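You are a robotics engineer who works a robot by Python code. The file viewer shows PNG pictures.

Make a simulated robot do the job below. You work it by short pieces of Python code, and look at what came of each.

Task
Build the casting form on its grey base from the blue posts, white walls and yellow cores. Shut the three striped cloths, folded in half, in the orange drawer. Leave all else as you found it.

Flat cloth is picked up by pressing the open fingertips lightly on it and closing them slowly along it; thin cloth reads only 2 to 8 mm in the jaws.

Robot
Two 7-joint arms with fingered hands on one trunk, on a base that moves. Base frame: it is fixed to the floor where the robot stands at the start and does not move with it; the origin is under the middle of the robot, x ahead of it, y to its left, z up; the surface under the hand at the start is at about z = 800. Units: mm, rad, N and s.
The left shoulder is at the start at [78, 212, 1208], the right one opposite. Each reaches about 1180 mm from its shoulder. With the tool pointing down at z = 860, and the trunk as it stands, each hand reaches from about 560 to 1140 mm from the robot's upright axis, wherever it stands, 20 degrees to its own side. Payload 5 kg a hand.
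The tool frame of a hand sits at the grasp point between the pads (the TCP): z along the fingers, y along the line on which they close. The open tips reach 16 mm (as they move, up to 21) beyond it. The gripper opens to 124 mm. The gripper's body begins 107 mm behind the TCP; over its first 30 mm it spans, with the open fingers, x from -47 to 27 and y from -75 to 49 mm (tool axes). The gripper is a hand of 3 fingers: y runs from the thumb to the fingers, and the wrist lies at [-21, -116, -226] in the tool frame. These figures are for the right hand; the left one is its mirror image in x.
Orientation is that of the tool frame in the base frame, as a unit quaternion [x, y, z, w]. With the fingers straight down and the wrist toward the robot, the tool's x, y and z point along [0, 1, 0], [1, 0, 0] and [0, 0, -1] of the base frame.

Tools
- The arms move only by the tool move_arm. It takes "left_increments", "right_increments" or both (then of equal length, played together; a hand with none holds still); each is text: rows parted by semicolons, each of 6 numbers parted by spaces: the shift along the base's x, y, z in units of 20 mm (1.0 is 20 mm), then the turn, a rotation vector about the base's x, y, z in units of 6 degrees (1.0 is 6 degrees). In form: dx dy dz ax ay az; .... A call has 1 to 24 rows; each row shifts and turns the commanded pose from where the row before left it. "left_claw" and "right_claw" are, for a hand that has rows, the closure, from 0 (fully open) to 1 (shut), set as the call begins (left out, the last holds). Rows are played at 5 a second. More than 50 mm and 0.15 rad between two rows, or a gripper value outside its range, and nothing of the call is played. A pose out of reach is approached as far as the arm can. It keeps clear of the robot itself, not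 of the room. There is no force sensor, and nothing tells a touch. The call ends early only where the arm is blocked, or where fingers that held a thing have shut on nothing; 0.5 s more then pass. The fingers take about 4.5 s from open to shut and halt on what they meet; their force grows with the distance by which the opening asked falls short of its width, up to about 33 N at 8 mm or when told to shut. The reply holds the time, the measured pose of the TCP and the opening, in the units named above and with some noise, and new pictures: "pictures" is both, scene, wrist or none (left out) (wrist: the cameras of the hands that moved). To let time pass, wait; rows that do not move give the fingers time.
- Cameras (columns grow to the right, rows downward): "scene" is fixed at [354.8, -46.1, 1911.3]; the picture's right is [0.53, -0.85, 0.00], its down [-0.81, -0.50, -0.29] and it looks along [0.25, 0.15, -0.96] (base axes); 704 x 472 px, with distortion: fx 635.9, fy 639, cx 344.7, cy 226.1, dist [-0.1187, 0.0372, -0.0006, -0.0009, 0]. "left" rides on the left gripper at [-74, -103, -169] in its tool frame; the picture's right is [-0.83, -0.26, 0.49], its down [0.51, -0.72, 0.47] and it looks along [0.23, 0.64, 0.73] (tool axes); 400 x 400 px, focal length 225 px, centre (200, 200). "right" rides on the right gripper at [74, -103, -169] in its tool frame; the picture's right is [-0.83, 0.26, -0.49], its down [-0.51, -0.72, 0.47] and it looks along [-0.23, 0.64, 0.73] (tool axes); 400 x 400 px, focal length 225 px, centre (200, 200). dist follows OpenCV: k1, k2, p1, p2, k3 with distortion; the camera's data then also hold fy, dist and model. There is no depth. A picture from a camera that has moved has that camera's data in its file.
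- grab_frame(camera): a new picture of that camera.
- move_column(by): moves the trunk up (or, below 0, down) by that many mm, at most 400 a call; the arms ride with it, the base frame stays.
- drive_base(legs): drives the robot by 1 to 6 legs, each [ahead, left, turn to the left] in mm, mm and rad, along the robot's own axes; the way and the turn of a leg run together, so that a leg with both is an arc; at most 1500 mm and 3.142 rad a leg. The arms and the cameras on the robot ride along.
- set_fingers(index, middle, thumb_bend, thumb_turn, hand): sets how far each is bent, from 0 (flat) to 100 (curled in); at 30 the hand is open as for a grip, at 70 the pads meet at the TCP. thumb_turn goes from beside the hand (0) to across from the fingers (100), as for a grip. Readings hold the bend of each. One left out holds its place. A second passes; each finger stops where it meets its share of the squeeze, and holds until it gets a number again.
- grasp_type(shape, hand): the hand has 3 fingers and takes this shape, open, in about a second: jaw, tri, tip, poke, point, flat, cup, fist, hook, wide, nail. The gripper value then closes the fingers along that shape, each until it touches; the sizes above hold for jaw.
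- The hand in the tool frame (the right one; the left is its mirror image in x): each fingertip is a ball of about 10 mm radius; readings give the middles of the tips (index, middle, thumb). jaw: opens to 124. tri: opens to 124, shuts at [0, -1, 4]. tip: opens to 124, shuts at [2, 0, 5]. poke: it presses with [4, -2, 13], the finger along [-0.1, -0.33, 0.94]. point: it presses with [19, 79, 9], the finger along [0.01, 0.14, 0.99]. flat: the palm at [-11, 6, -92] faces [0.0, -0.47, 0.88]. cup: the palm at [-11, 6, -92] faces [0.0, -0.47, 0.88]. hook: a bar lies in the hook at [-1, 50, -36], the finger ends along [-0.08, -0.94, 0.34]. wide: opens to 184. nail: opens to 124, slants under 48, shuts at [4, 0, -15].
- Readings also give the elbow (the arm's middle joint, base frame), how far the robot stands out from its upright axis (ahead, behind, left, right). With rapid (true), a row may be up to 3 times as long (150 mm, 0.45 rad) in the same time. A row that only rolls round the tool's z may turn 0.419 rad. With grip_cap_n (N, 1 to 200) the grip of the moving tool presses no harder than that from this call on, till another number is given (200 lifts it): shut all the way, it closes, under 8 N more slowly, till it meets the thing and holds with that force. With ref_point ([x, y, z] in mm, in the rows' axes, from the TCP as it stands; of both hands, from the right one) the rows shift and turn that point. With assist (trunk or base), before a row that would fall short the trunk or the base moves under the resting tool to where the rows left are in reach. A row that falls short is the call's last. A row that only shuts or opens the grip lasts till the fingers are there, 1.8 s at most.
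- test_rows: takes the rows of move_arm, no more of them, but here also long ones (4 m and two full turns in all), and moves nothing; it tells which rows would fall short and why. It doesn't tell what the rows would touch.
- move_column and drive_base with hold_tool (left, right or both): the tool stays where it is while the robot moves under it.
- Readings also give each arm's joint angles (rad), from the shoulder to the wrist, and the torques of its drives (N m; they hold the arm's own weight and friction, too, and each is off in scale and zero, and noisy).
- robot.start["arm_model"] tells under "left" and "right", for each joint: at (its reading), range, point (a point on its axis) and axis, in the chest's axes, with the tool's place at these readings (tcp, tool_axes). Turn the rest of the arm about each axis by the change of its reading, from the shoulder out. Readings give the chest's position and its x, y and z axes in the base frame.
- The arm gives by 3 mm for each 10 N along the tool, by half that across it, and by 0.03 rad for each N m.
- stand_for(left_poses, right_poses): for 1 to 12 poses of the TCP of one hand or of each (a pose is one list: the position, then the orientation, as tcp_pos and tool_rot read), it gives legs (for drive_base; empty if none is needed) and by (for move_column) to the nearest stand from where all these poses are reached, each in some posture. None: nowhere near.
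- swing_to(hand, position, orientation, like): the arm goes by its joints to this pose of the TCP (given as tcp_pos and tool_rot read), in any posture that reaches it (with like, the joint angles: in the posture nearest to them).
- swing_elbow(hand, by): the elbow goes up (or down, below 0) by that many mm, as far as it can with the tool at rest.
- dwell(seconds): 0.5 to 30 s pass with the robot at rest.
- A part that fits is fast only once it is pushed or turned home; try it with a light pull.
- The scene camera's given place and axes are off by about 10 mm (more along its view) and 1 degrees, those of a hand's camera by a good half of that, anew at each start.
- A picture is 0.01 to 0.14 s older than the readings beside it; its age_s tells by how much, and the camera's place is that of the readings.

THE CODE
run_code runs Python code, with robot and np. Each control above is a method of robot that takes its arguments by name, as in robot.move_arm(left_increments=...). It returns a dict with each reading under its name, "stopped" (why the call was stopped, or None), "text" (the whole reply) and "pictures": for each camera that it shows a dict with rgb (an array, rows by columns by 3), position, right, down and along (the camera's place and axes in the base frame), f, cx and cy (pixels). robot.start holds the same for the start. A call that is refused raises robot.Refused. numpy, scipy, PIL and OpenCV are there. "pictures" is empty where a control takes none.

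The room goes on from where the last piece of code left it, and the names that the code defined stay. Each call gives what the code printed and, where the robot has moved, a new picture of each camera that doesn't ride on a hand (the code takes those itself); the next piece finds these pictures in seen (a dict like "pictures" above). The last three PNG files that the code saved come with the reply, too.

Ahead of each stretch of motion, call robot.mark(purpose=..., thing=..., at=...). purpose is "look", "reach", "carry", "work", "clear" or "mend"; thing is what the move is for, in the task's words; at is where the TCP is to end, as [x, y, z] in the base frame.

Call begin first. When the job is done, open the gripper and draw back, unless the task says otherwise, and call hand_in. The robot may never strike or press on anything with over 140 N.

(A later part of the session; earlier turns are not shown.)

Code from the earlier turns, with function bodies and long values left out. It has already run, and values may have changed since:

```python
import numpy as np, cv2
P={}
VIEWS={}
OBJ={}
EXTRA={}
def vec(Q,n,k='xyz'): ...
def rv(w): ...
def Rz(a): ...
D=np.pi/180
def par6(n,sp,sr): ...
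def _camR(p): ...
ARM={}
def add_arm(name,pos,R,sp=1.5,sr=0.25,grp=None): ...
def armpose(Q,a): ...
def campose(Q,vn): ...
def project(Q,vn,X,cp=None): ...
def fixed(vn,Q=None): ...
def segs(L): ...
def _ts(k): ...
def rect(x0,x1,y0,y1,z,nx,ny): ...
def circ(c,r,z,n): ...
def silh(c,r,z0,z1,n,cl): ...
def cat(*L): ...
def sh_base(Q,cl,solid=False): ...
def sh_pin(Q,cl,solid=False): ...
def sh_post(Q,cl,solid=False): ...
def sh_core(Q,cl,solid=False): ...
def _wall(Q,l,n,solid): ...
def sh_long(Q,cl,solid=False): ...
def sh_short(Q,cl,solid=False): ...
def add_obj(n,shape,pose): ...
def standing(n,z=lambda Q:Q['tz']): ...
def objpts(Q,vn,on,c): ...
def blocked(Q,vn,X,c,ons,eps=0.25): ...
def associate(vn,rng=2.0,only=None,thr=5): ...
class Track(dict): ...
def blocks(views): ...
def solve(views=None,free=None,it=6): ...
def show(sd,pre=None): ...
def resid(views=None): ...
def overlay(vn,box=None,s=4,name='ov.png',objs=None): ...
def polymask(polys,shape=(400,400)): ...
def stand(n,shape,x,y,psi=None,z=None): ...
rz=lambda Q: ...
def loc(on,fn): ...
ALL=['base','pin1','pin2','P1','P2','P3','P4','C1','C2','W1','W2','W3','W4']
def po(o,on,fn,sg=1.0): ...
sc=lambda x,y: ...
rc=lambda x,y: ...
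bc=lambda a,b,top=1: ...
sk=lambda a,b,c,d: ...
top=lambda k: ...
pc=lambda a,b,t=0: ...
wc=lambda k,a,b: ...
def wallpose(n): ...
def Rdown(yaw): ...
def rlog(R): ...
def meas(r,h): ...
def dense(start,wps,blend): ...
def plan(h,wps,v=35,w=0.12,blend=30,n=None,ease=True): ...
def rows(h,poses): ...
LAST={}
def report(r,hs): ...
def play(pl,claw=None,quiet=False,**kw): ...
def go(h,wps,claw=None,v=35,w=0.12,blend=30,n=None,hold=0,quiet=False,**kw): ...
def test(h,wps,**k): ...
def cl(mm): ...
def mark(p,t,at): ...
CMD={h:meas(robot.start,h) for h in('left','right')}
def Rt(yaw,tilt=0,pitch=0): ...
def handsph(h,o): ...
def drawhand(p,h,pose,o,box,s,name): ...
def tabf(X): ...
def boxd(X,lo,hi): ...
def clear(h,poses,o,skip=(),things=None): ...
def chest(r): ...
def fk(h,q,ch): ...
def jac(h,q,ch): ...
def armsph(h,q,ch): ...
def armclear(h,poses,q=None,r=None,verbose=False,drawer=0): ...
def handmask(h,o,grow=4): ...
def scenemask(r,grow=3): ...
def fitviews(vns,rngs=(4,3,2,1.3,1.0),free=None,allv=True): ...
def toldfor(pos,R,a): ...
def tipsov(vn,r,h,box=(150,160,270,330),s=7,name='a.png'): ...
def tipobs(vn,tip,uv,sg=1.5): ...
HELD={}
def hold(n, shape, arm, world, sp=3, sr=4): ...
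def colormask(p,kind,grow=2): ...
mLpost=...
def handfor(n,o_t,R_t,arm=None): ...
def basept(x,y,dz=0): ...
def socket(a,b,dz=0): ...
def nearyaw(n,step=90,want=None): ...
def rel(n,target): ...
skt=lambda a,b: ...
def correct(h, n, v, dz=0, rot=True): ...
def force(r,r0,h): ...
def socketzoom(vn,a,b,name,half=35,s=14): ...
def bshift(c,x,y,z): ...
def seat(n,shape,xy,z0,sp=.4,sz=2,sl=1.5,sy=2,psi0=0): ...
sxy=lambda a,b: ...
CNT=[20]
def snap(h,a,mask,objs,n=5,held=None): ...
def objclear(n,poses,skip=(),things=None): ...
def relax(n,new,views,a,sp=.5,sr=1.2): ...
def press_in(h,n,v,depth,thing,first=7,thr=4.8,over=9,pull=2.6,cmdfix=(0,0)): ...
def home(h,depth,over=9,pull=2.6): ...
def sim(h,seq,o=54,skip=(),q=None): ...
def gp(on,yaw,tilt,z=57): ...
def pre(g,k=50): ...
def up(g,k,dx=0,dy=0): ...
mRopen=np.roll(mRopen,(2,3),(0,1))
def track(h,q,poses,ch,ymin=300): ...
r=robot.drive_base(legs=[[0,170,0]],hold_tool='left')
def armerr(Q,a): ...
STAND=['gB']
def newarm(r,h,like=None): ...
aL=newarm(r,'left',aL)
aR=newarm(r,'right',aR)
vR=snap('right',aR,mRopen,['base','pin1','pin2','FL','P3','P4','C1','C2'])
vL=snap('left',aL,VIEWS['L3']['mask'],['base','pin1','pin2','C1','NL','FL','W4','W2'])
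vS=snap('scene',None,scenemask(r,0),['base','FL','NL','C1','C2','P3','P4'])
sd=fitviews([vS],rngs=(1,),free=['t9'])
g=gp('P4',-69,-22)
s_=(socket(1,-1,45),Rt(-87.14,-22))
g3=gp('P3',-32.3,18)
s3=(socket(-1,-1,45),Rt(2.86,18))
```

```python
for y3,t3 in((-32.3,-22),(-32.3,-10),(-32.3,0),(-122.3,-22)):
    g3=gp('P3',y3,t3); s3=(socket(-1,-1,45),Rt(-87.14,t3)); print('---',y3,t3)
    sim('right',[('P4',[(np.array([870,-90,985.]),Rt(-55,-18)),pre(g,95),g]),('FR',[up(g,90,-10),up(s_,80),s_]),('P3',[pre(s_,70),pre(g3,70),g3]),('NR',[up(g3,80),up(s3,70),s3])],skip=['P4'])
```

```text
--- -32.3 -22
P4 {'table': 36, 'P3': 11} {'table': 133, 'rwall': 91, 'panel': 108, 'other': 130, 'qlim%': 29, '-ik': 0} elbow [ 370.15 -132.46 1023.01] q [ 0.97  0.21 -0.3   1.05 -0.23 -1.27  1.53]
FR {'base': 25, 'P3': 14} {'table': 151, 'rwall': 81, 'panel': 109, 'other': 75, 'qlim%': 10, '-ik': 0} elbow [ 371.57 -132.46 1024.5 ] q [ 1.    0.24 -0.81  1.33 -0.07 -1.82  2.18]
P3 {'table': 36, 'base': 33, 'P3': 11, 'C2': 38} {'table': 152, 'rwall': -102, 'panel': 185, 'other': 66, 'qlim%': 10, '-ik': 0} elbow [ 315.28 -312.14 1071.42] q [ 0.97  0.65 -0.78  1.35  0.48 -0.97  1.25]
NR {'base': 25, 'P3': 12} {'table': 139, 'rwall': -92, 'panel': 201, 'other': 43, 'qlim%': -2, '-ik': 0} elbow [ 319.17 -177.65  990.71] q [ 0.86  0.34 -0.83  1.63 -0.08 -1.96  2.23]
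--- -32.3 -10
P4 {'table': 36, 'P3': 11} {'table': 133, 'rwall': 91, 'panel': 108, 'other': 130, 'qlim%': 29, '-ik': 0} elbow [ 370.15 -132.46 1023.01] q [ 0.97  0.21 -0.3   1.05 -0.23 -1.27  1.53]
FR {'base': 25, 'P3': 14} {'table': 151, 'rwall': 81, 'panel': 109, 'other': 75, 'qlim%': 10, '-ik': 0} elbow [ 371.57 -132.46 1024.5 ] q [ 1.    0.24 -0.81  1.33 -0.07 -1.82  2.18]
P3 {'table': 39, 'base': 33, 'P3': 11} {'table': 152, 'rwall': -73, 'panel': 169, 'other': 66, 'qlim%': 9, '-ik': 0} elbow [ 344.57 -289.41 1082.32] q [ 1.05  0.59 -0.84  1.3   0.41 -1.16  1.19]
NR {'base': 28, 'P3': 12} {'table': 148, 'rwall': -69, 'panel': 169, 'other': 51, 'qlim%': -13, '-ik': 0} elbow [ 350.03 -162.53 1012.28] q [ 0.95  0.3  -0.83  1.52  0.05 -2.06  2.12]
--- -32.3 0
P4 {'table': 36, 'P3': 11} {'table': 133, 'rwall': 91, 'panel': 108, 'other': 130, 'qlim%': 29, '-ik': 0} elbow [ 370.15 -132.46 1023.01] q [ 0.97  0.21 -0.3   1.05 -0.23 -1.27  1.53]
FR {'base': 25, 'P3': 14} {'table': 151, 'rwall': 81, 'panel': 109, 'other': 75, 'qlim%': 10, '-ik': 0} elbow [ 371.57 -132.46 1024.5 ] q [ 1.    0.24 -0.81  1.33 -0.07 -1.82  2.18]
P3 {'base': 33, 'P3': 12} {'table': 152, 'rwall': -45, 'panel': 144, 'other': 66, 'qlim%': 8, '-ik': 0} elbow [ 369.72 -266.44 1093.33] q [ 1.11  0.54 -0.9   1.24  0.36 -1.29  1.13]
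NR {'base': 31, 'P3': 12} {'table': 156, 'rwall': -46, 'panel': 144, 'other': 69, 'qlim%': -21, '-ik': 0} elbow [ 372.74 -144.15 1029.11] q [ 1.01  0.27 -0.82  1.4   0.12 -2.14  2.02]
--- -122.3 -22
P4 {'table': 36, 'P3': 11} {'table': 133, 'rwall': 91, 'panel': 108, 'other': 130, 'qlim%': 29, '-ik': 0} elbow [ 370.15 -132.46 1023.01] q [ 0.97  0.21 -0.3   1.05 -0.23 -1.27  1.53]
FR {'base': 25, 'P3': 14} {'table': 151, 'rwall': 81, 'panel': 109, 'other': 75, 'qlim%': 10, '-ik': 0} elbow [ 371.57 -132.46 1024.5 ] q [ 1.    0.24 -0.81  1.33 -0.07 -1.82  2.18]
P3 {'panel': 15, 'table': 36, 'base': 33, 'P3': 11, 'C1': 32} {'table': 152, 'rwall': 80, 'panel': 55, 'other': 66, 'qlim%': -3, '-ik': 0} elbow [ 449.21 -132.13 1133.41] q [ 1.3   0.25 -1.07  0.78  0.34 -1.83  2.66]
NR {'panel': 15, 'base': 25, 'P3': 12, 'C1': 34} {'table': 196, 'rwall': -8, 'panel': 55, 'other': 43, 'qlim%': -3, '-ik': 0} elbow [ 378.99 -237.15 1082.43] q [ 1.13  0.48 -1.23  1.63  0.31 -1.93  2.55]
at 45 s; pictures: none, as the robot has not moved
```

```python
for t4 in(-14,-17):
    g=gp('P4',-69,t4); s_=(socket(1,-1,45),Rt(2.86,t4)); g3=gp('P3',-32.3,20); s3=(socket(-1,-1,45),Rt(2.86,20)); print('---',t4)
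    sim('right',[('P4',[(np.array([870,-90,985.]),Rt(-55,-12)),pre(g,95),g]),('FR',[up(g,92,-15),up(s_,80),s_]),('P3',[pre(s_,70),pre(g3,70),g3]),('NR',[up(g3,90),up(s3,70),s3])],skip=['P4'])
```

```text
--- -14
P4 {'panel': 18, 'table': 38, 'P3': 14} {'table': 134, 'rwall': 90, 'panel': 81, 'other': 130, 'qlim%': 29, '-ik': 0} elbow [ 397.52 -132.36 1054.09] q [ 1.06  0.21 -0.39  0.94 -0.18 -1.36  1.5 ]
FR {'panel': 19, 'base': 27, 'P3': 16, 'C1': 31} {'table': 148, 'rwall': 9, 'panel': 82, 'other': 191, 'qlim%': 49, '-ik': 0} elbow [ 313.91 -211.02 1000.49] q [ 0.85  0.39 -0.49  1.43  0.57 -1.14  0.44]
P3 {'panel': 24, 'table': 39, 'base': 35, 'P3': 11, 'C1': 33} {'table': 151, 'rwall': 3, 'panel': 91, 'other': 197, 'qlim%': 42, '-ik': 0} elbow [ 398.7  -168.57 1068.8 ] q [ 1.1   0.31 -0.71  1.05 -0.01 -1.51  0.84]
NR {'base': 27, 'P3': 12} {'table': 159, 'rwall': -5, 'panel': 99, 'other': 82, 'qlim%': 34, '-ik': 0} elbow [ 308.31 -234.48 1007.99] q [ 0.87  0.46 -0.82  1.71  0.1  -1.52  0.59]
--- -17
P4 {'panel': 27, 'table': 38, 'P3': 13} {'table': 134, 'rwall': 90, 'panel': 91, 'other': 130, 'qlim%': 29, '-ik': 0} elbow [ 387.02 -132.4  1041.51] q [ 1.03  0.21 -0.35  0.99 -0.2  -1.33  1.51]
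FR {'panel': 28, 'base': 26, 'P3': 15, 'C1': 30} {'table': 143, 'rwall': 12, 'panel': 93, 'other': 193, 'qlim%': 52, '-ik': 0} elbow [ 309.63 -208.01  995.66] q [ 0.84  0.38 -0.45  1.42  0.61 -1.13  0.41]
P3 {'panel': 24, 'table': 39, 'base': 35, 'P3': 11, 'C1': 32} {'table': 147, 'rwall': 4, 'panel': 90, 'other': 198, 'qlim%': 42, '-ik': 0} elbow [ 398.13 -166.91 1067.34] q [ 1.1   0.31 -0.7   1.05 -0.02 -1.51  0.83]
NR {'base': 27, 'P3': 12} {'table': 157, 'rwall': -3, 'panel': 99, 'other': 82, 'qlim%': 34, '-ik': 0} elbow [ 306.79 -232.23 1005.52] q [ 0.86  0.46 -0.81  1.71  0.1  -1.52  0.58]
at 45 s; pictures: none, as the robot has not moved
```

```python
mark('mend','room for the right elbow at the side wall',CMD['right'][0])
r=robot.drive_base(legs=[[0,90,0]],hold_tool='both'); LAST['r']=r
for h in CMD: CMD[h]=meas(r,h)
report(r,['left','right']); print(r['robot x, y, heading'])
t4=-18
g=gp('P4',-69,t4); s_=(socket(1,-1,45),Rt(2.86,t4)); g3=gp('P3',-32.3,20); s3=(socket(-1,-1,45),Rt(2.86,20))
sim('right',[('P4',[(np.array([870,-90,985.]),Rt(-55,-12)),pre(g,95),g]),('FR',[up(g,92,-15),up(s_,80),s_]),('P3',[pre(s_,70),pre(g3,70),g3]),('NR',[up(g3,90),up(s3,70),s3])],skip=['P4'])
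```

```text
t=47.1 left pos [731.4 240.3 919.5] err [0. 0. 0.] rot [0. 0. 0.] w 55.4 elbow [266.0, 603.9, 957.1]
   q [0.721, 0.33, -0.572, 1.775, 0.449, -1.175, 0.86] tq [24.16, 1.85, 13.1, 11.31, -0.39, 1.4, 0.41] tips [[-7.7, 37.1, 5.3], [15.1, 38.3, 4.4], [0.2, -38.7, 3.2]]
t=47.1 right pos [ 770.9   46.6 1013.8] err [0. 0. 0.] rot [0. 0. 0.] w 55.4 elbow [303.9, -51.0, 968.1]
   q [0.787, 0.213, -0.185, 1.808, 0.059, -1.696, 0.581] tq [35.08, 1.57, 5.56, 15.94, -0.8, 1.86, -0.22] tips [[7.7, 37.2, 4.7], [-14.9, 38.4, 5.7], [-0.3, -38.4, 4.5]]
[0.7, 256.7, 0.011]
P4 {'panel': 30, 'table': 37, 'P3': 12} {'table': 131, 'rwall': 145, 'panel': 95, 'other': 130, 'qlim%': 32, '-ik': 0} elbow [ 380.42  -43.88 1034.35] q [ 1.    0.19 -0.07  0.96 -0.31 -1.22  1.32]
FR {'panel': 31, 'base': 26, 'P3': 15, 'C1': 29} {'table': 127, 'rwall': 118, 'panel': 96, 'other': 192, 'qlim%': 59, '-ik': 0} elbow [ 292.43 -100.57  975.  ] q [ 0.77  0.32 -0.15  1.38  0.61 -1.21  0.14]
P3 {'panel': 24, 'table': 39, 'base': 34, 'P3': 11, 'C1': 32} {'table': 130, 'rwall': 108, 'panel': 90, 'other': 198, 'qlim%': 50, '-ik': 0} elbow [ 378.56  -87.24 1047.45] q [ 1.03  0.31 -0.43  1.04 -0.15 -1.43  0.65]
NR {'base': 27, 'P3': 12} {'table': 134, 'rwall': 83, 'panel': 99, 'other': 82, 'qlim%': 40, '-ik': 0} elbow [ 252.44 -145.37  968.94] q [ 0.7   0.44 -0.51  1.74  0.05 -1.46  0.34]
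at 47 s; pictures: scene
```

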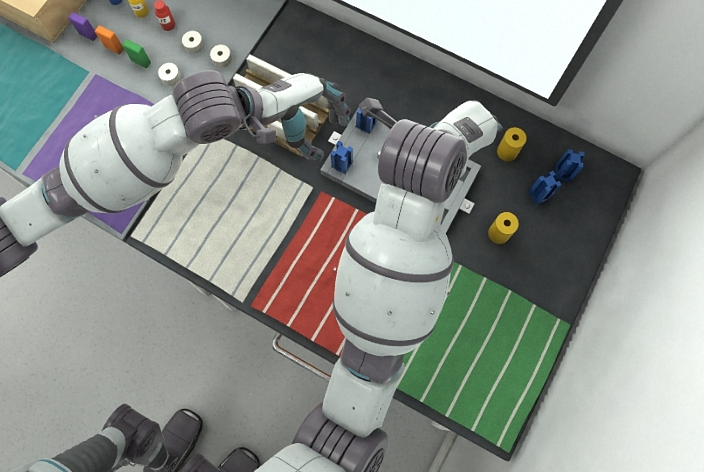

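```python
par6('gC',1,.15); STAND[0]='gC'
y4=P['P4.psi']-90; g4=gp('P4',y4,t4); g4t=toldfor(*g4,aR)
wps=[(np.array([870,-90,985.]),Rt(-55,-12)),pre(g4t,95),pre(g4t,46)]
plR=plan('right',wps,v=30,blend=40); print(len(plR),clear('right',plR+[g4t],56)); armclear('right',plR)
mark('reach','blue post',g4t[0])
r=play({'right':plR})
aR=newarm(r,'right',aR)
vR=snap('right',aR,mRopen,['base','P3','P4','C1','C2'])
sd=fitviews([vR]); show(sd,[aR,'gR','gC','cam_right','P4','P3']); overlay(vR,None,3,'a.png')
```

```text
12 {'panel': 31, 'table': 37, 'P3': 13, 'P4': 11}
{'table': 131, 'rwall': 146, 'panel': 109, 'other': 134, 'qlim%': 32, '-ik': 0} elbow [ 373.45  -43.91 1026.77] q [ 0.98  0.19 -0.03  1.1  -0.31 -1.31  1.25]
t=49.8 right pos [ 933.  -151.   901.4] err [-0.09 -0.9   0.03] rot [-0.22  0.12  0.25] w 55.4 elbow [373.1, -52.9, 1029.0]
   q [0.981, 0.209, -0.065, 1.094, -0.283, -1.316, 1.262] tq [44.65, 4.04, 3.51, 20.32, -1.48, 1.8, -0.28] tips [[7.7, 37.2, 4.7], [-14.9, 38.4, 5.7], [-0.3, -38.4, 4.5]]
P3.psi -32.22(0.21); P3.x 882.67(1.70); P3.y -127.38(1.67); P4.psi 21.16(0.29); P4.x 947.43(1.75); P4.y -147.17(1.72); aR39.a -0.05(0.19); aR39.b -0.01(0.19); aR39.c 0.17(0.16); aR39.x -0.27(1.22); aR39.y -0.17(1.20); aR39.z 0.73(0.99); cam_right.a -0.07(0.21); cam_right.b -0.11(0.21); cam_right.c 0.01(0.27); cam_right.x -1.63(1.39); cam_right.y -0.29(1.40); cam_right.z 4.35(2.06); gC.a -0.02(0.14); gC.b -0.00(0.14); gC.c 0.06(0.13); gC.x -0.12(0.92); gC.y -0.07(0.92); gC.z 0.33(0.87); gR.a -0.15(0.20); gR.b -0.13(0.19); gR.c -0.07(0.25); gR.x -0.09(1.65); gR.y -1.84(1.63); gR.z -0.30(1.68)
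at 50 s; pictures: scene, a.png
```

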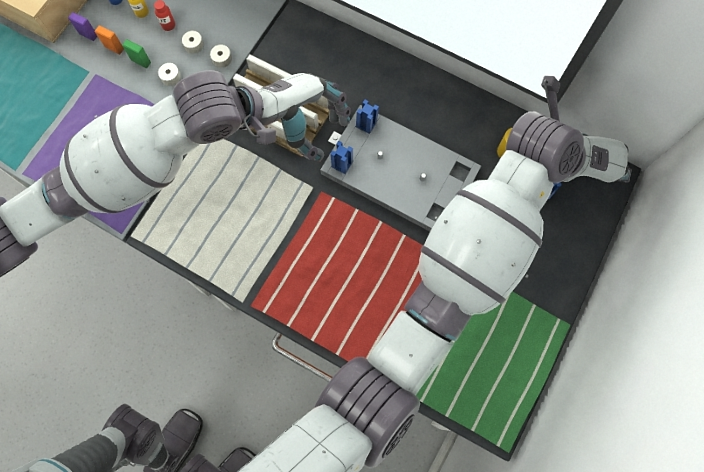

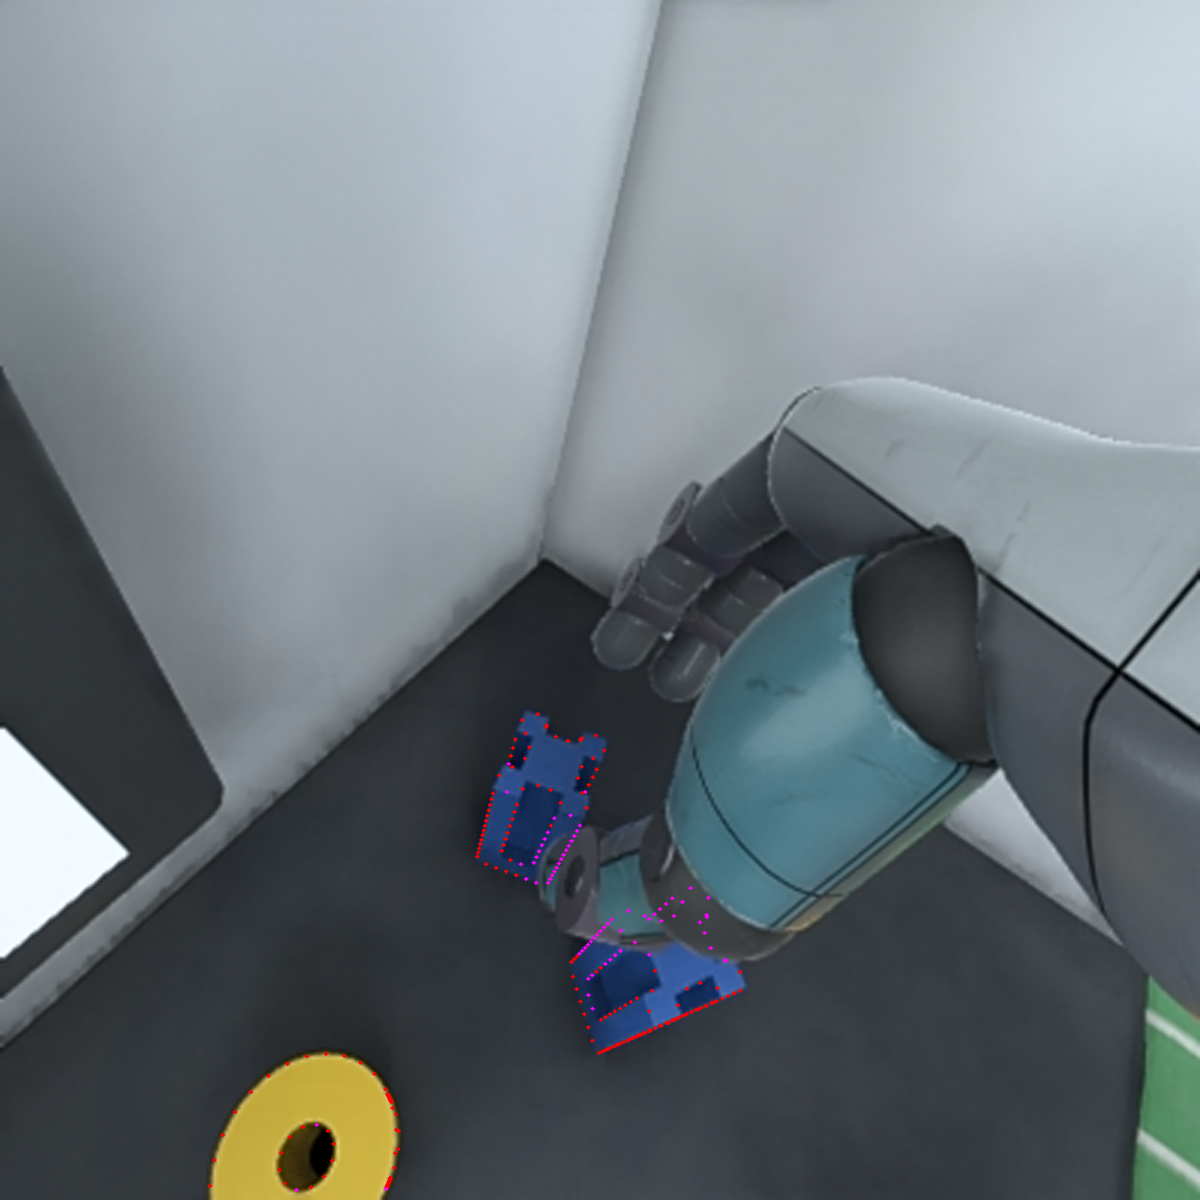

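```python
def track(h,q,poses,ch,qmin=0.21):
    q=np.array(q,float);out=[]
    for pos,Rr in poses:
        for it in range(10):
            J,p,R,Pp=jac(h,q,ch); e=np.r_[pos-p,rlog(Rr@R.T)]; Js=J.copy();Js[:3]/=500;e[:3]/=500
            Ji=Js.T@np.linalg.inv(Js@Js.T+1e-6*np.eye(6)); dq=Ji@e*(0.35 if it<4 else 1)
            if q[1]+dq[1]<qmin and it<8:
                ng=(np.eye(7)-Ji@Js)[:,1]; dq+=ng*min(.03,(qmin-q[1]-dq[1]))/max(ng[1],.01)
            q+=dq
        out.append((q.copy(),fk(h,q,ch)[2]))
    return out
y4=P['P4.psi']-90; R0_=Rdown(y4); g=gp('P4',y4,t4); gt,Rg=toldfor(g[0]+.3*R0_[:,0]+2.8*R0_[:,1],g[1],aR)
r=go('right',[(gt,Rg)],v=16,quiet=True)
r=go('right',[(gt,Rg)],claw=1.0,n=1,hold=3)
a=newarm(r,'right',aR); hold('h4',sh_post,a,OBJ['P4']['pose'](P))
mRpost=np.roll(mLpost[:,::-1],(2,3),(0,1))
aL=newarm(r,'left',aL)
vR=snap('right',a,mRpost,['h4','P3','C1'],held='h4'); vL=snap('left',aL,VIEWS['L3']['mask'],['base','pin1','pin2','C1','NL','FL','P3','h4']); HELD['h4']['arm'][vL]=a
EXTRA['h4z']=lambda Q,vR=vR:np.array([(OBJ['h4']['pose'](Q,vR)[0][2]-Q['tz']-.3)/.5])
sd=fitviews([vR,vL],free=[a,aL,'h4'],rngs=(3,2,1.5,1,1),allv=False); show(sd); resid([vR,vL]); g1=[vR,vL,a]
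overlay(vR,(140,200,260,320),8,'a.png'); overlay(vL,(300,70,400,200),8,'b.png')
```

```text
t=53.6 right pos [ 949.4 -148.   857.1] err [ 0.2  -0.42 -0.08] rot [-0.32  0.04  0.12] w 21.4 elbow [382.9, -43.9, 1038.0]
   q [1.009, 0.19, -0.073, 0.944, -0.314, -1.208, 1.319] tq [45.88, 3.73, 2.56, 21.03, -1.27, 1.48, -0.31] tips [[7.7, 20.1, 4.8], [-16.1, 19.5, 4.5], [-0.4, -22.3, 3.5]]
aL42.a 0.14(0.04); aL42.b 0.05(0.04); aL42.c -0.04(0.02); aL42.x -0.30(0.11); aL42.y 0.21(0.08); aL42.z -0.99(0.24); aR41.a 0.18(0.11); aR41.b -0.17(0.05); aR41.c 0.05(0.05); aR41.x -0.41(0.07); aR41.y -0.26(0.08); aR41.z 0.51(0.25); h4.a 1.56(0.27); h4.b 0.25(0.11); h4.c -2.11(0.22); h4.x -0.26(0.06); h4.y -1.22(0.28); h4.z 0.81(0.43)
('R43', 'h4') 69 0.15 | ('R43', 'P3') 64 0.11 | ('R43', 'C1') 14 0.05 | ('L44', 'base') 169 0.06 | ('L44', 'pin1') 20 0.10 | ('L44', 'pin2') 19 0.12 | ('L44', 'C1') 78 0.10 | ('L44', 'NL') 47 0.18 | ('L44', 'FL') 22 0.19 | ('L44', 'P3') 67 0.24 | ('L44', 'h4') 43 0.24 |
at 54 s; pictures: scene, a.png, b.png
```

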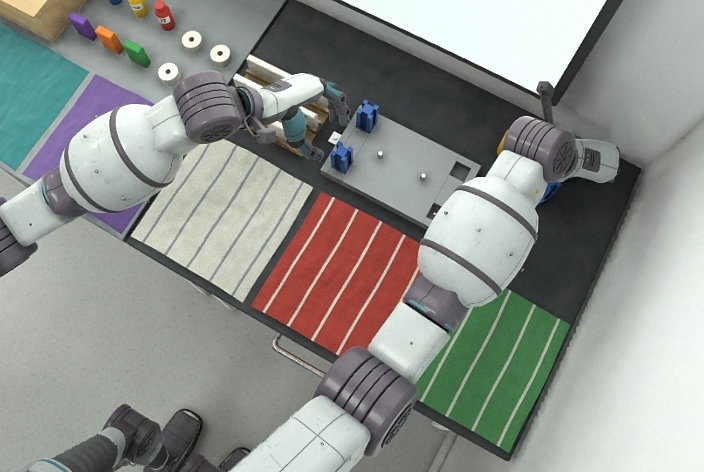

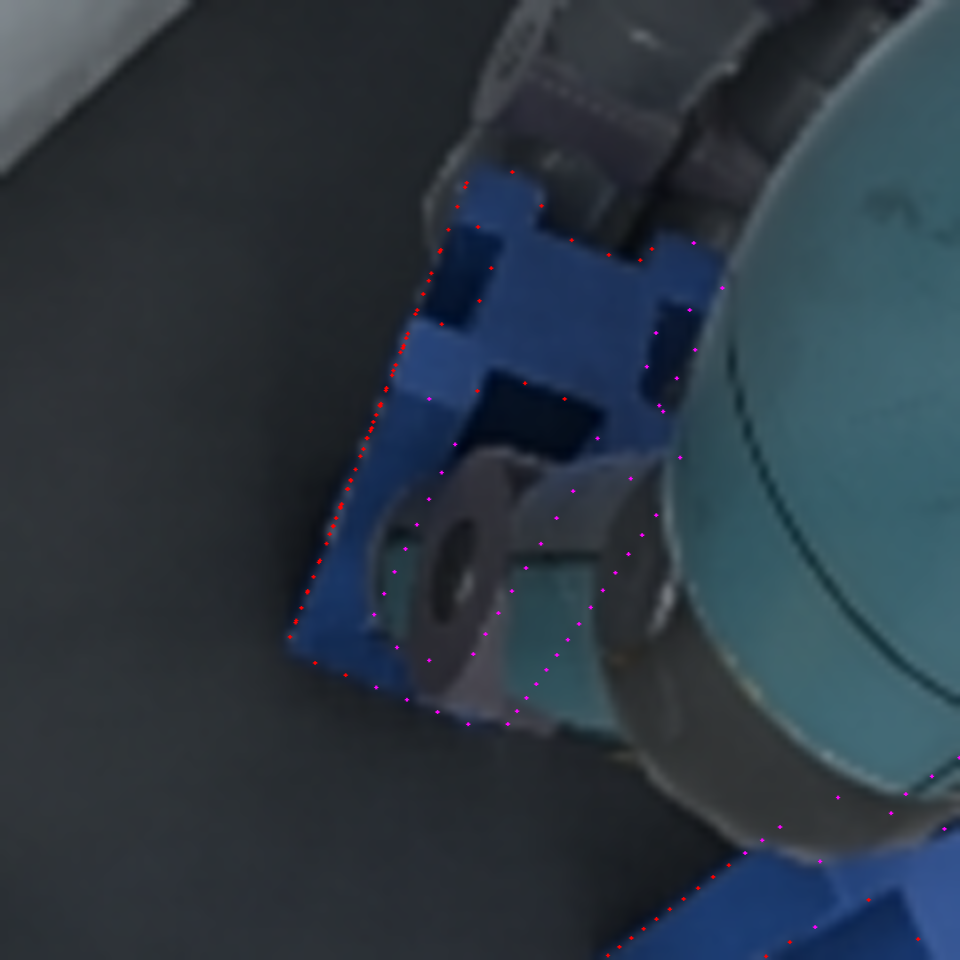

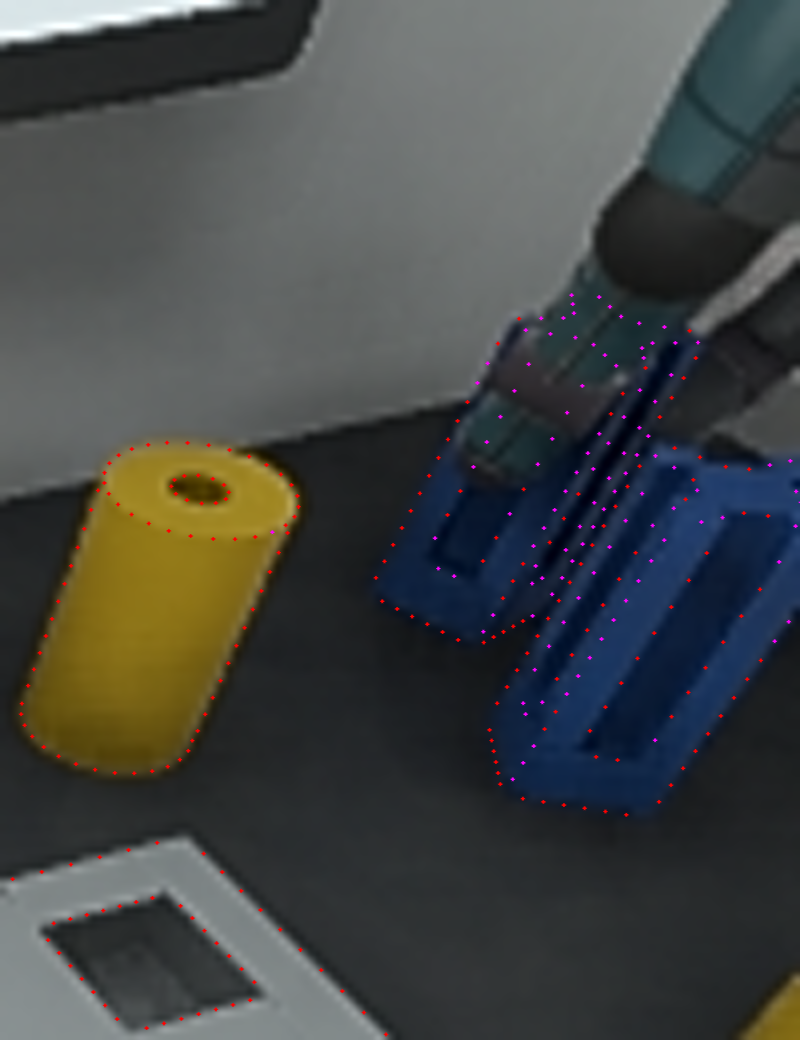

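```python
ALL.remove('P4')
tgt=handfor('h4',socket(1,-1,6),Rz(nearyaw('h4')*D)); p0=CMD['right'][0]
wps=[(p0+[-3,0,96],None),((880,-70,958),Rt(-40,t4)),(tgt[0]+[0,0,55],tgt[1]),tgt]
pl=plan('right',wps,v=28,blend=26); pf=plan('right',wps,v=8,blend=26); print(len(pl),clear('right',pf,25),objclear('h4',pf)); armclear('right',pl)
if min(objclear('h4',pf).get(k,99) for k in('P3','C1'))>8:
    mark('carry','blue post',tgt[0]); r=go('right',wps,v=28,blend=26)
    a=newarm(r,'right',a); aL=newarm(r,'left',aL)
    vR=snap('right',a,mRpost,['base','pin1','pin2','FL','NL','h4','C2'],held='h4'); vL=snap('left',aL,VIEWS['L3']['mask'],['base','pin1','pin2','NL','FL','h4']); HELD['h4']['arm'][vL]=a
    sd=fitviews([vR,vL],free=[a,aL],rngs=(3,2),allv=False)
    sd=fitviews([vR,vL]+g1[:2],free=[a,aL,g1[2],'h4'],rngs=(2,1.5,1,1),allv=False); show(sd); resid([vR,vL]); v=rel('h4',skt(1,-1))
    overlay(vR,None,3,'a.png'); overlay(vL,(270,110,380,230),9,'b.png')
```

```text
17 {'panel': 28, 'P3': 17} {'base': 5.9, 'P3': 24.5}
{'table': 136, 'rwall': 106, 'panel': 93, 'other': 191, 'qlim%': 61, '-ik': 0} elbow [ 295.56 -115.73  983.83] q [ 0.79  0.35 -0.19  1.4   0.67 -1.19  0.13]
t=57.5 right pos [837.3  23.7 885.8] err [ 0.34 -0.6   0.42] rot [ 0.01  0.19 -0.11] w 22.4 elbow [297.1, -108.9, 979.9]
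   q [0.789, 0.337, -0.166, 1.398, 0.648, -1.211, 0.122] tq [37.06, 5.53, 7.85, 19.61, 0.09, 1.96, -0.18] tips [[7.7, 19.4, 4.0], [-16.5, 19.2, 3.8], [0.8, -21.8, 3.8]]
aL46.a 0.06(0.05); aL46.b 0.05(0.06); aL46.c -0.06(0.03); aL46.x -0.13(0.14); aL46.y 0.34(0.08); aL46.z -1.39(0.27); aR41.a 0.16(0.11); aR41.b -0.18(0.05); aR41.c 0.06(0.05); aR41.x -0.39(0.06); aR41.y -0.24(0.07); aR41.z 0.73(0.21); aR45.a 0.06(0.05); aR45.b 0.00(0.07); aR45.c -0.01(0.02); aR45.x 0.59(0.07); aR45.y -0.82(0.08); aR45.z 1.08(0.10); h4.a 1.21(0.15); h4.b 0.20(0.10); h4.c -1.69(0.19); h4.x -0.14(0.06); h4.y -1.08(0.13); h4.z 0.32(0.19)
('R47', 'base') 91 0.09 | ('R47', 'pin1') 20 0.20 | ('R47', 'pin2') 16 0.16 | ('R47', 'FL') 48 0.25 | ('R47', 'h4') 26 0.80 | ('R47', 'C2') 46 0.19 | ('L48', 'base') 149 0.04 | ('L48', 'pin1') 20 0.08 | ('L48', 'pin2') 20 0.14 | ('L48', 'NL') 47 0.19 | ('L48', 'FL') 21 0.14 | ('L48', 'h4') 90 0.12 | 
rel xyz, lean x y, yaw [ 1.13 -1.16  6.49  0.01  0.04  0.24] sd [0.16 0.1  0.19 0.16 0.11 0.19]
at 57 s; pictures: scene, a.png, b.png
```

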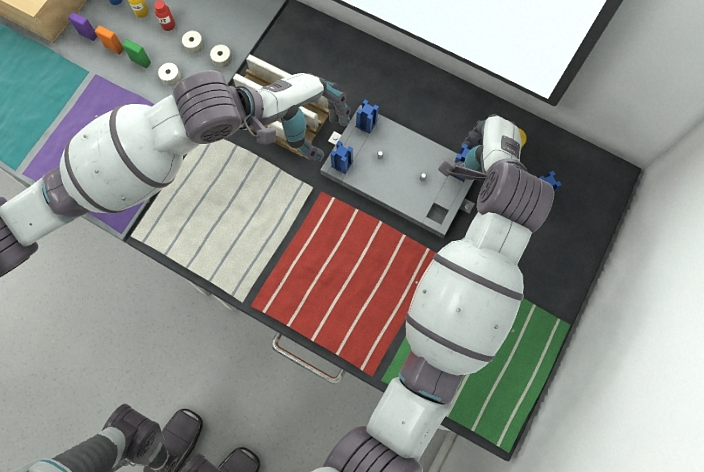

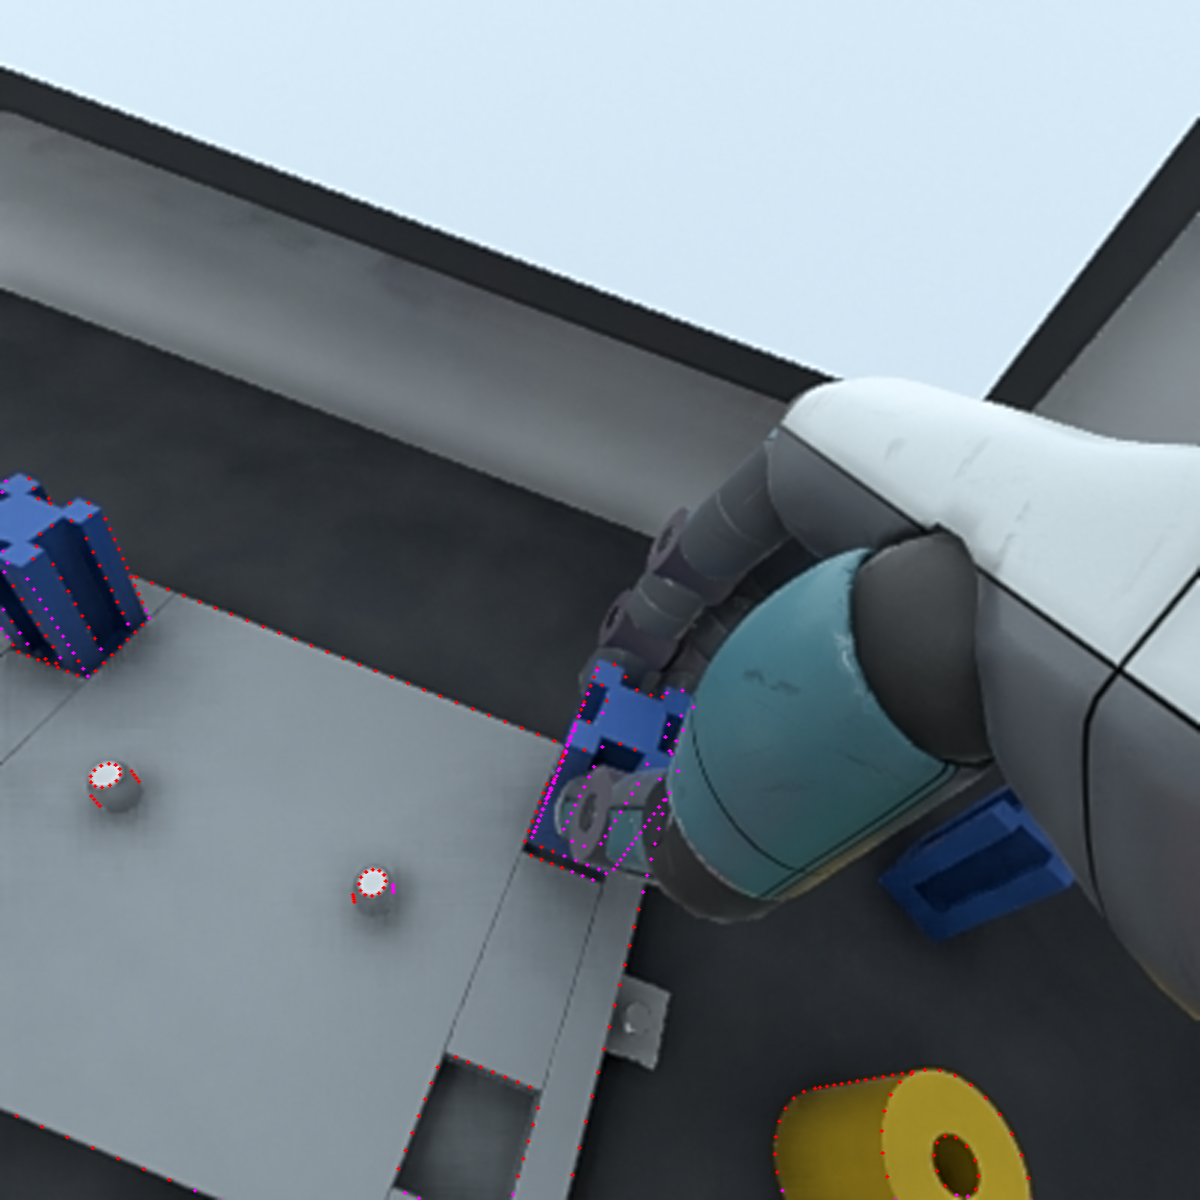

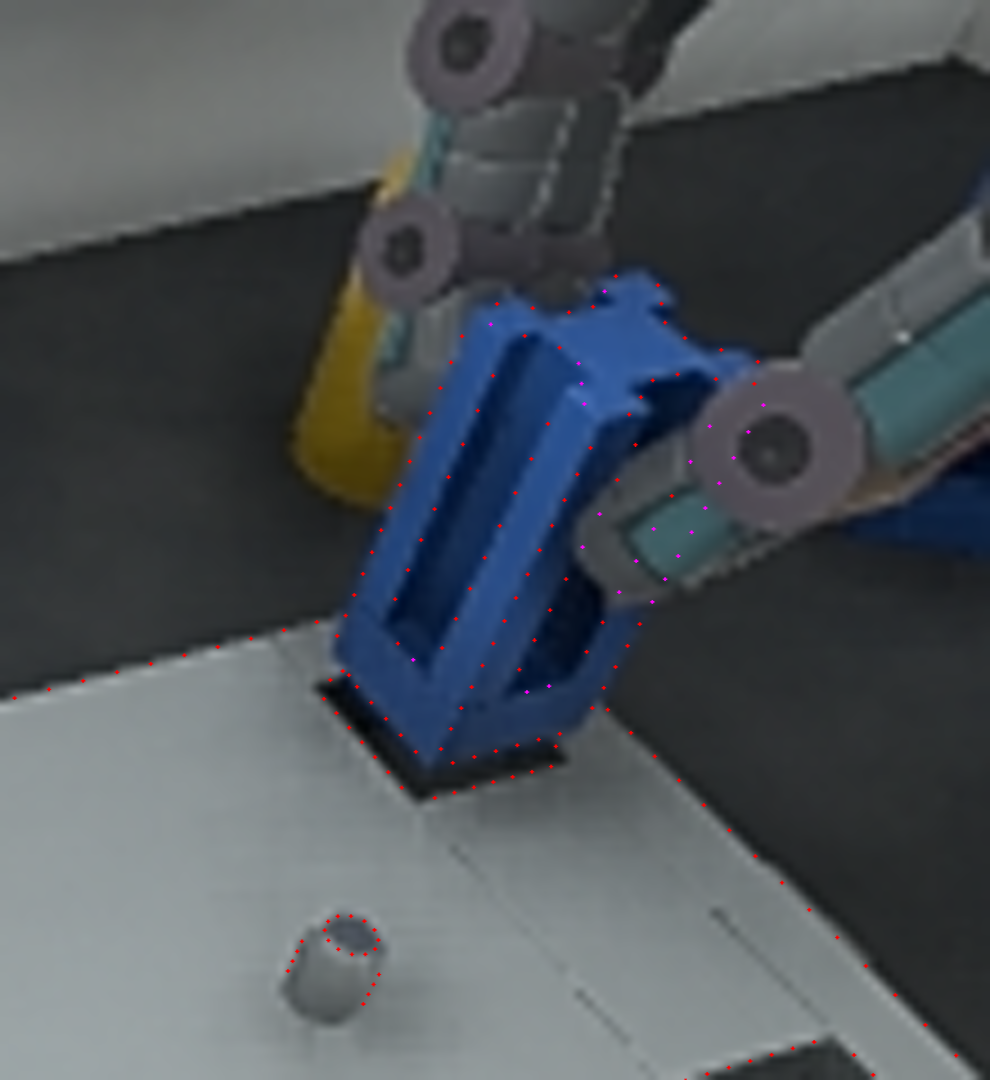

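```python
relax('h4','h4b',[vR,vL],a,1.0,2); sd=fitviews([vR,vL],free=[a,aL,'h4b'],rngs=(2,1.5,1,1),allv=False); show(sd,['h4b']); resid([vR,vL]); v=rel('h4b',skt(1,-1))
overlay(vR,(150,200,250,310),9,'a.png'); overlay(vL,(290,125,370,210),12,'b.png')
```

```text
h4b.a -0.00(0.16); h4b.b -0.15(0.11); h4b.c -0.50(0.20); h4b.x 1.12(0.05); h4b.y 0.83(0.14); h4b.z 0.83(0.20)
('R47', 'base') 91 0.09 | ('R47', 'pin1') 20 0.19 | ('R47', 'pin2') 16 0.17 | ('R47', 'FL') 48 0.26 | ('R47', 'C2') 46 0.19 | ('L48', 'base') 148 0.05 | ('L48', 'pin1') 20 0.08 | ('L48', 'pin2') 20 0.14 | ('L48', 'NL') 46 0.19 | ('L48', 'FL') 22 0.18 | ('R47', 'h4b') 70 0.13 | ('L48', 'h4b') 89 0.10 | 
rel xyz, lean x y, yaw [ 0.28  0.11  7.35 -0.03 -0.12 -0.26] sd [0.18 0.11 0.19 0.17 0.12 0.2 ]
at 57 s; pictures: a.png, b.png
```

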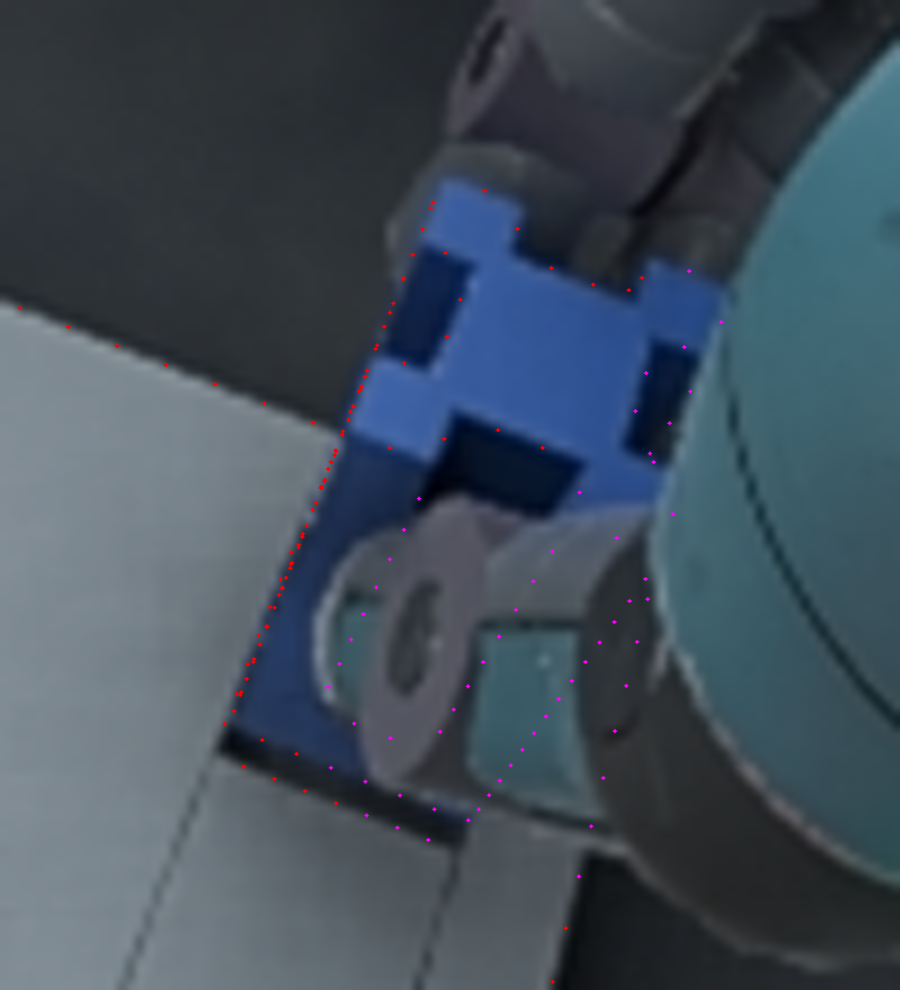

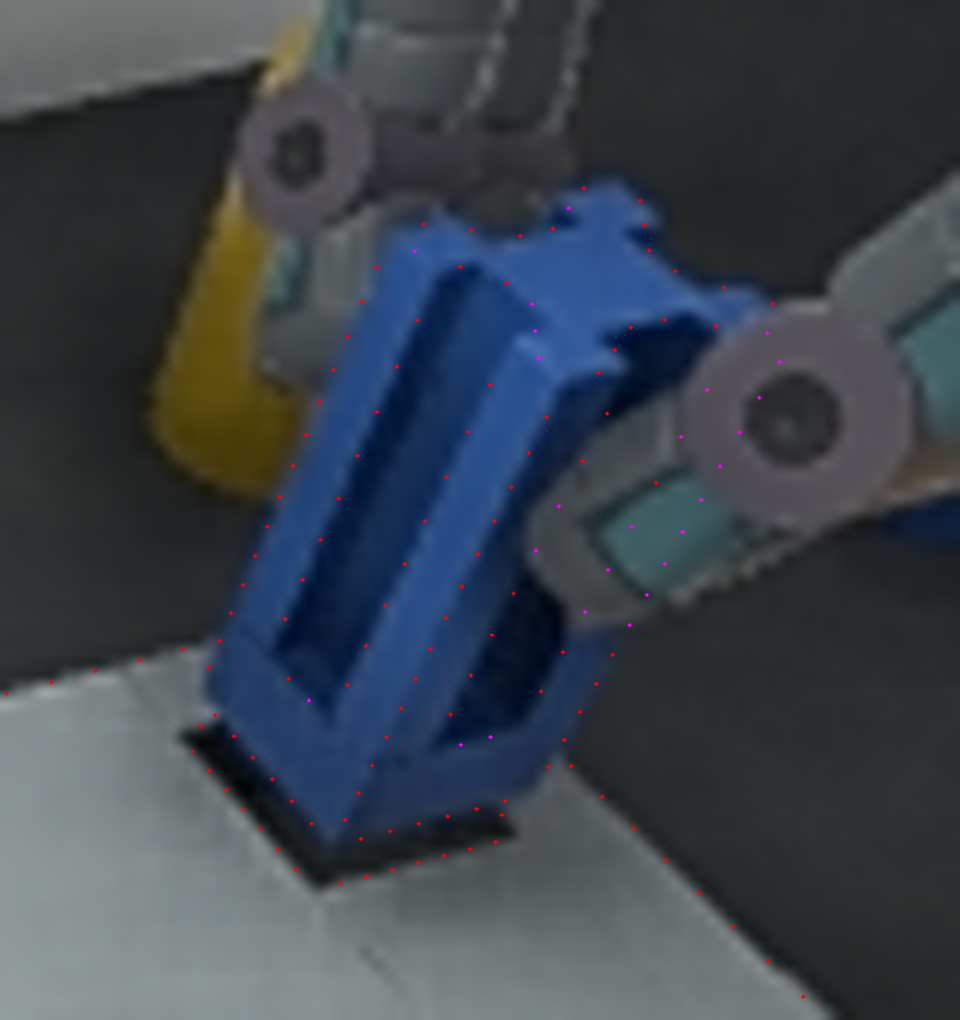

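```python
ok=press_in('right','h4b',np.array([.3,0,7.2,0,-.1,-.2]),14.5,'blue post',pull=3.0)
def seatcheck(n,shape,xy,z0,views,psi0=0,box=None):
    seat(n,shape,xy,z0,psi0=psi0); vs=[]; fr=[n]
    for h,like,mask,objs in views:
        aa=newarm(LAST['r'],h,like) if h!='scene' else None
        vs.append(snap(h,aa,mask,objs+[n])); fr+=[aa] if aa else []
    sd=fitviews(vs,free=fr,rngs=(2,1.5,1),allv=False); show(sd,[n+'.']); return vs
vs=seatcheck('FR',sh_post,sxy(1,-1),-14.5,[('right',a,mRpost,['base','pin1','pin2','FL','C2']),('left',aL,VIEWS['L3']['mask'],['base','pin1','pin2','NL','FL'])])
overlay(vs[1],(290,125,370,210),12,'b.png')
```

```text
t=59.0 right pos [836.7  23.5 874.2] err [ 0.04 -0.89  2.6 ] rot [0.1  0.3  0.04] w 22.4 elbow [294.9, -107.9, 979.3]
   q [0.784, 0.335, -0.168, 1.379, 0.656, -1.19, 0.103] tq [33.17, 5.44, 6.4, 17.68, -0.34, 1.15, -0.42] tips [[9.1, 20.4, 3.8], [-14.1, 18.9, 4.1], [0.6, -21.2, 3.8]]
in 4.399999999999864 F [-1.56  0.1  -3.92]
t=60.5 right pos [836.5  23.8 863.3] err [-0.16 -0.59  8.2 ] rot [ 0.27 -0.04  0.15] w 22.1 elbow [292.9, -105.9, 977.3]
   q [0.777, 0.332, -0.169, 1.36, 0.658, -1.168, 0.087] tq [25.46, 5.96, 3.72, 10.75, -1.2, -0.87, -0.58] tips [[7.8, 19.9, 4.0], [-16.0, 19.3, 4.1], [0.6, -21.2, 3.8]]
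in 15.299999999999955 F [  0.95  -0.7  -15.87]
t=61.4 right pos [836.8  24.2 864.1] err [ 0.14 -0.19 -2.2 ] rot [0.1  0.3  0.04] w 21.4 elbow [292.9, -106.9, 975.9]
   q [0.778, 0.333, -0.171, 1.37, 0.654, -1.178, 0.098] tq [41.3, 4.97, 8.06, 23.56, 0.57, 2.98, -0.04] tips [[7.8, 19.9, 4.0], [-16.0, 19.3, 4.1], [0.2, -21.3, 3.1]]
pull: in 14.499999999999886 F [-1.69  1.25  6.49]
FR.a -0.02(0.16); FR.b 0.28(0.25); FR.c 0.16(0.24); FR.x -0.34(0.27); FR.y -0.05(0.15); FR.z 0.34(0.23)
at 61 s; pictures: scene, b.png
```

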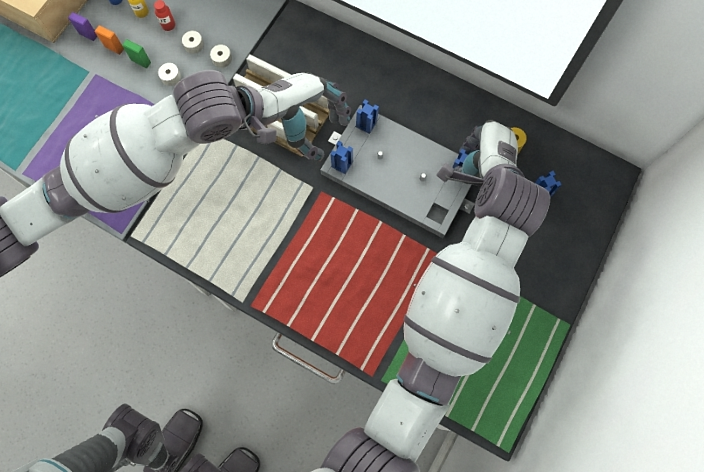

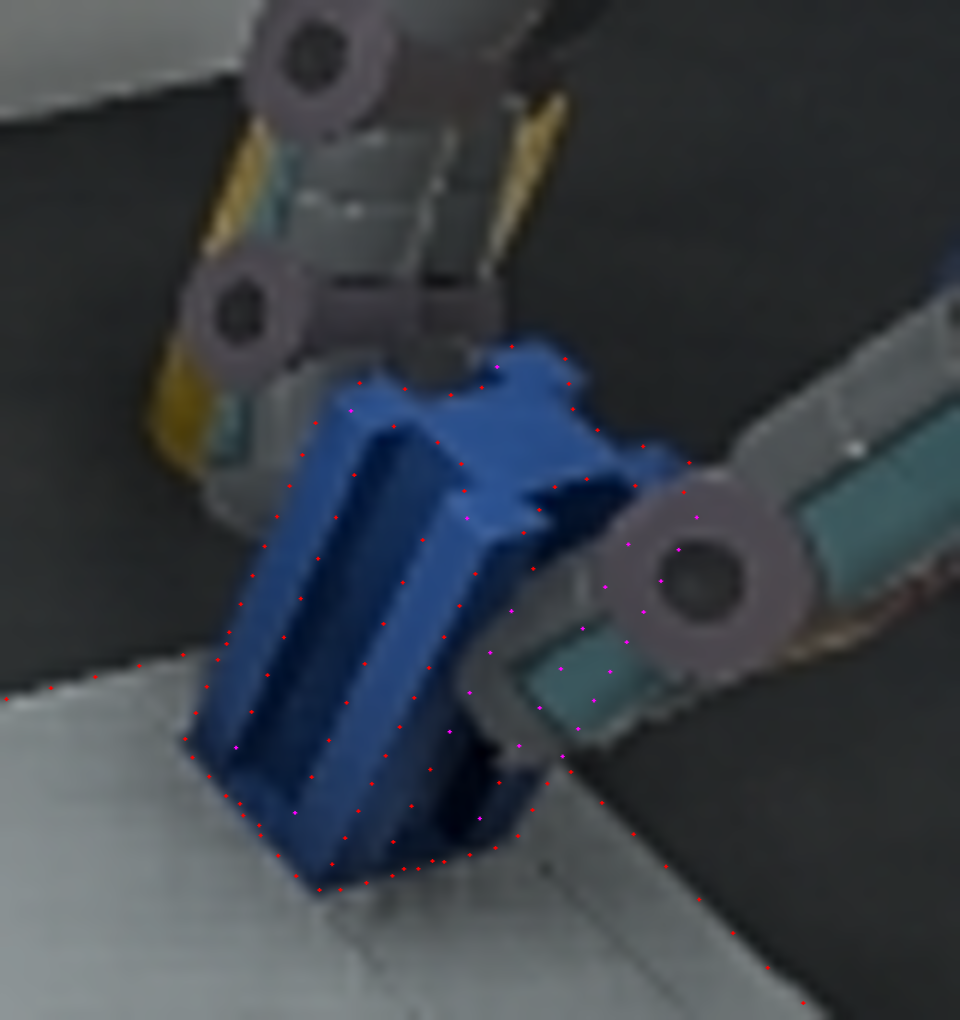

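```python
ALL.append('FR')
def release(h,o,thing,dz=-2.2,n=5):
    c=bshift(CMD[h],0,0,dz); mark('clear',thing,c[0]-c[1][:,2]*55); r=play({h:[c]*n},{h:cl(o)},quiet=True); print('open',r[h+'_grip_width']); return c
c=release('right',56,'blue post',-2.4)
y3=P['P3.psi']; R0_=Rdown(y3); g=gp('P3',y3,20); g3t=toldfor(g[0]+2.7*R0_[:,0]+3.3*R0_[:,1],g[1],a)
wps=[(c[0]-c[1][:,2]*60,None),(pre(g3t,85)[0]+[-12,5,0],g3t[1]),pre(g3t,44)]
pl=plan('right',wps,v=28,blend=35); print(len(pl),clear('right',pl+[g3t],56)); armclear('right',pl)
if LAST['r']['right_grip_width']>45:
    mark('reach','blue post',g3t[0]); r=go('right',wps,v=28,blend=35)
    aR=newarm(r,'right',a); vR=snap('right',aR,mRopen,['base','P3','C2','FR'])
    sd=fitviews([vR],allv=False); show(sd); overlay(vR,None,2,'a.png')
```

```text
open 55.8
12 {'panel': 21, 'table': 38, 'base': 35, 'P3': 11, 'C1': 32, 'FR': 10}
{'table': 130, 'rwall': 106, 'panel': 85, 'other': 195, 'qlim%': 46, '-ik': 0} elbow [ 395.23  -81.86 1064.05] q [ 1.08  0.3  -0.45  1.05 -0.13 -1.49  0.63]
t=65.8 right pos [ 895.1 -112.1  898.6] err [ 0.39 -0.66  0.45] rot [0.04 0.06 0.13] w 55.8 elbow [396.0, -81.2, 1064.0]
   q [1.08, 0.297, -0.443, 1.051, -0.136, -1.487, 0.625] tq [44.6, 2.33, 6.69, 18.27, -1.66, 0.96, -0.16] tips [[8.5, 38.0, 5.1], [-15.6, 38.0, 4.3], [1.0, -38.3, 3.0]]
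aR53.a 0.35(0.07); aR53.b 0.08(0.07); aR53.c 0.07(0.03); aR53.x -0.50(0.09); aR53.y -0.39(0.07); aR53.z 1.15(0.16)
at 66 s; pictures: scene, a.png
```

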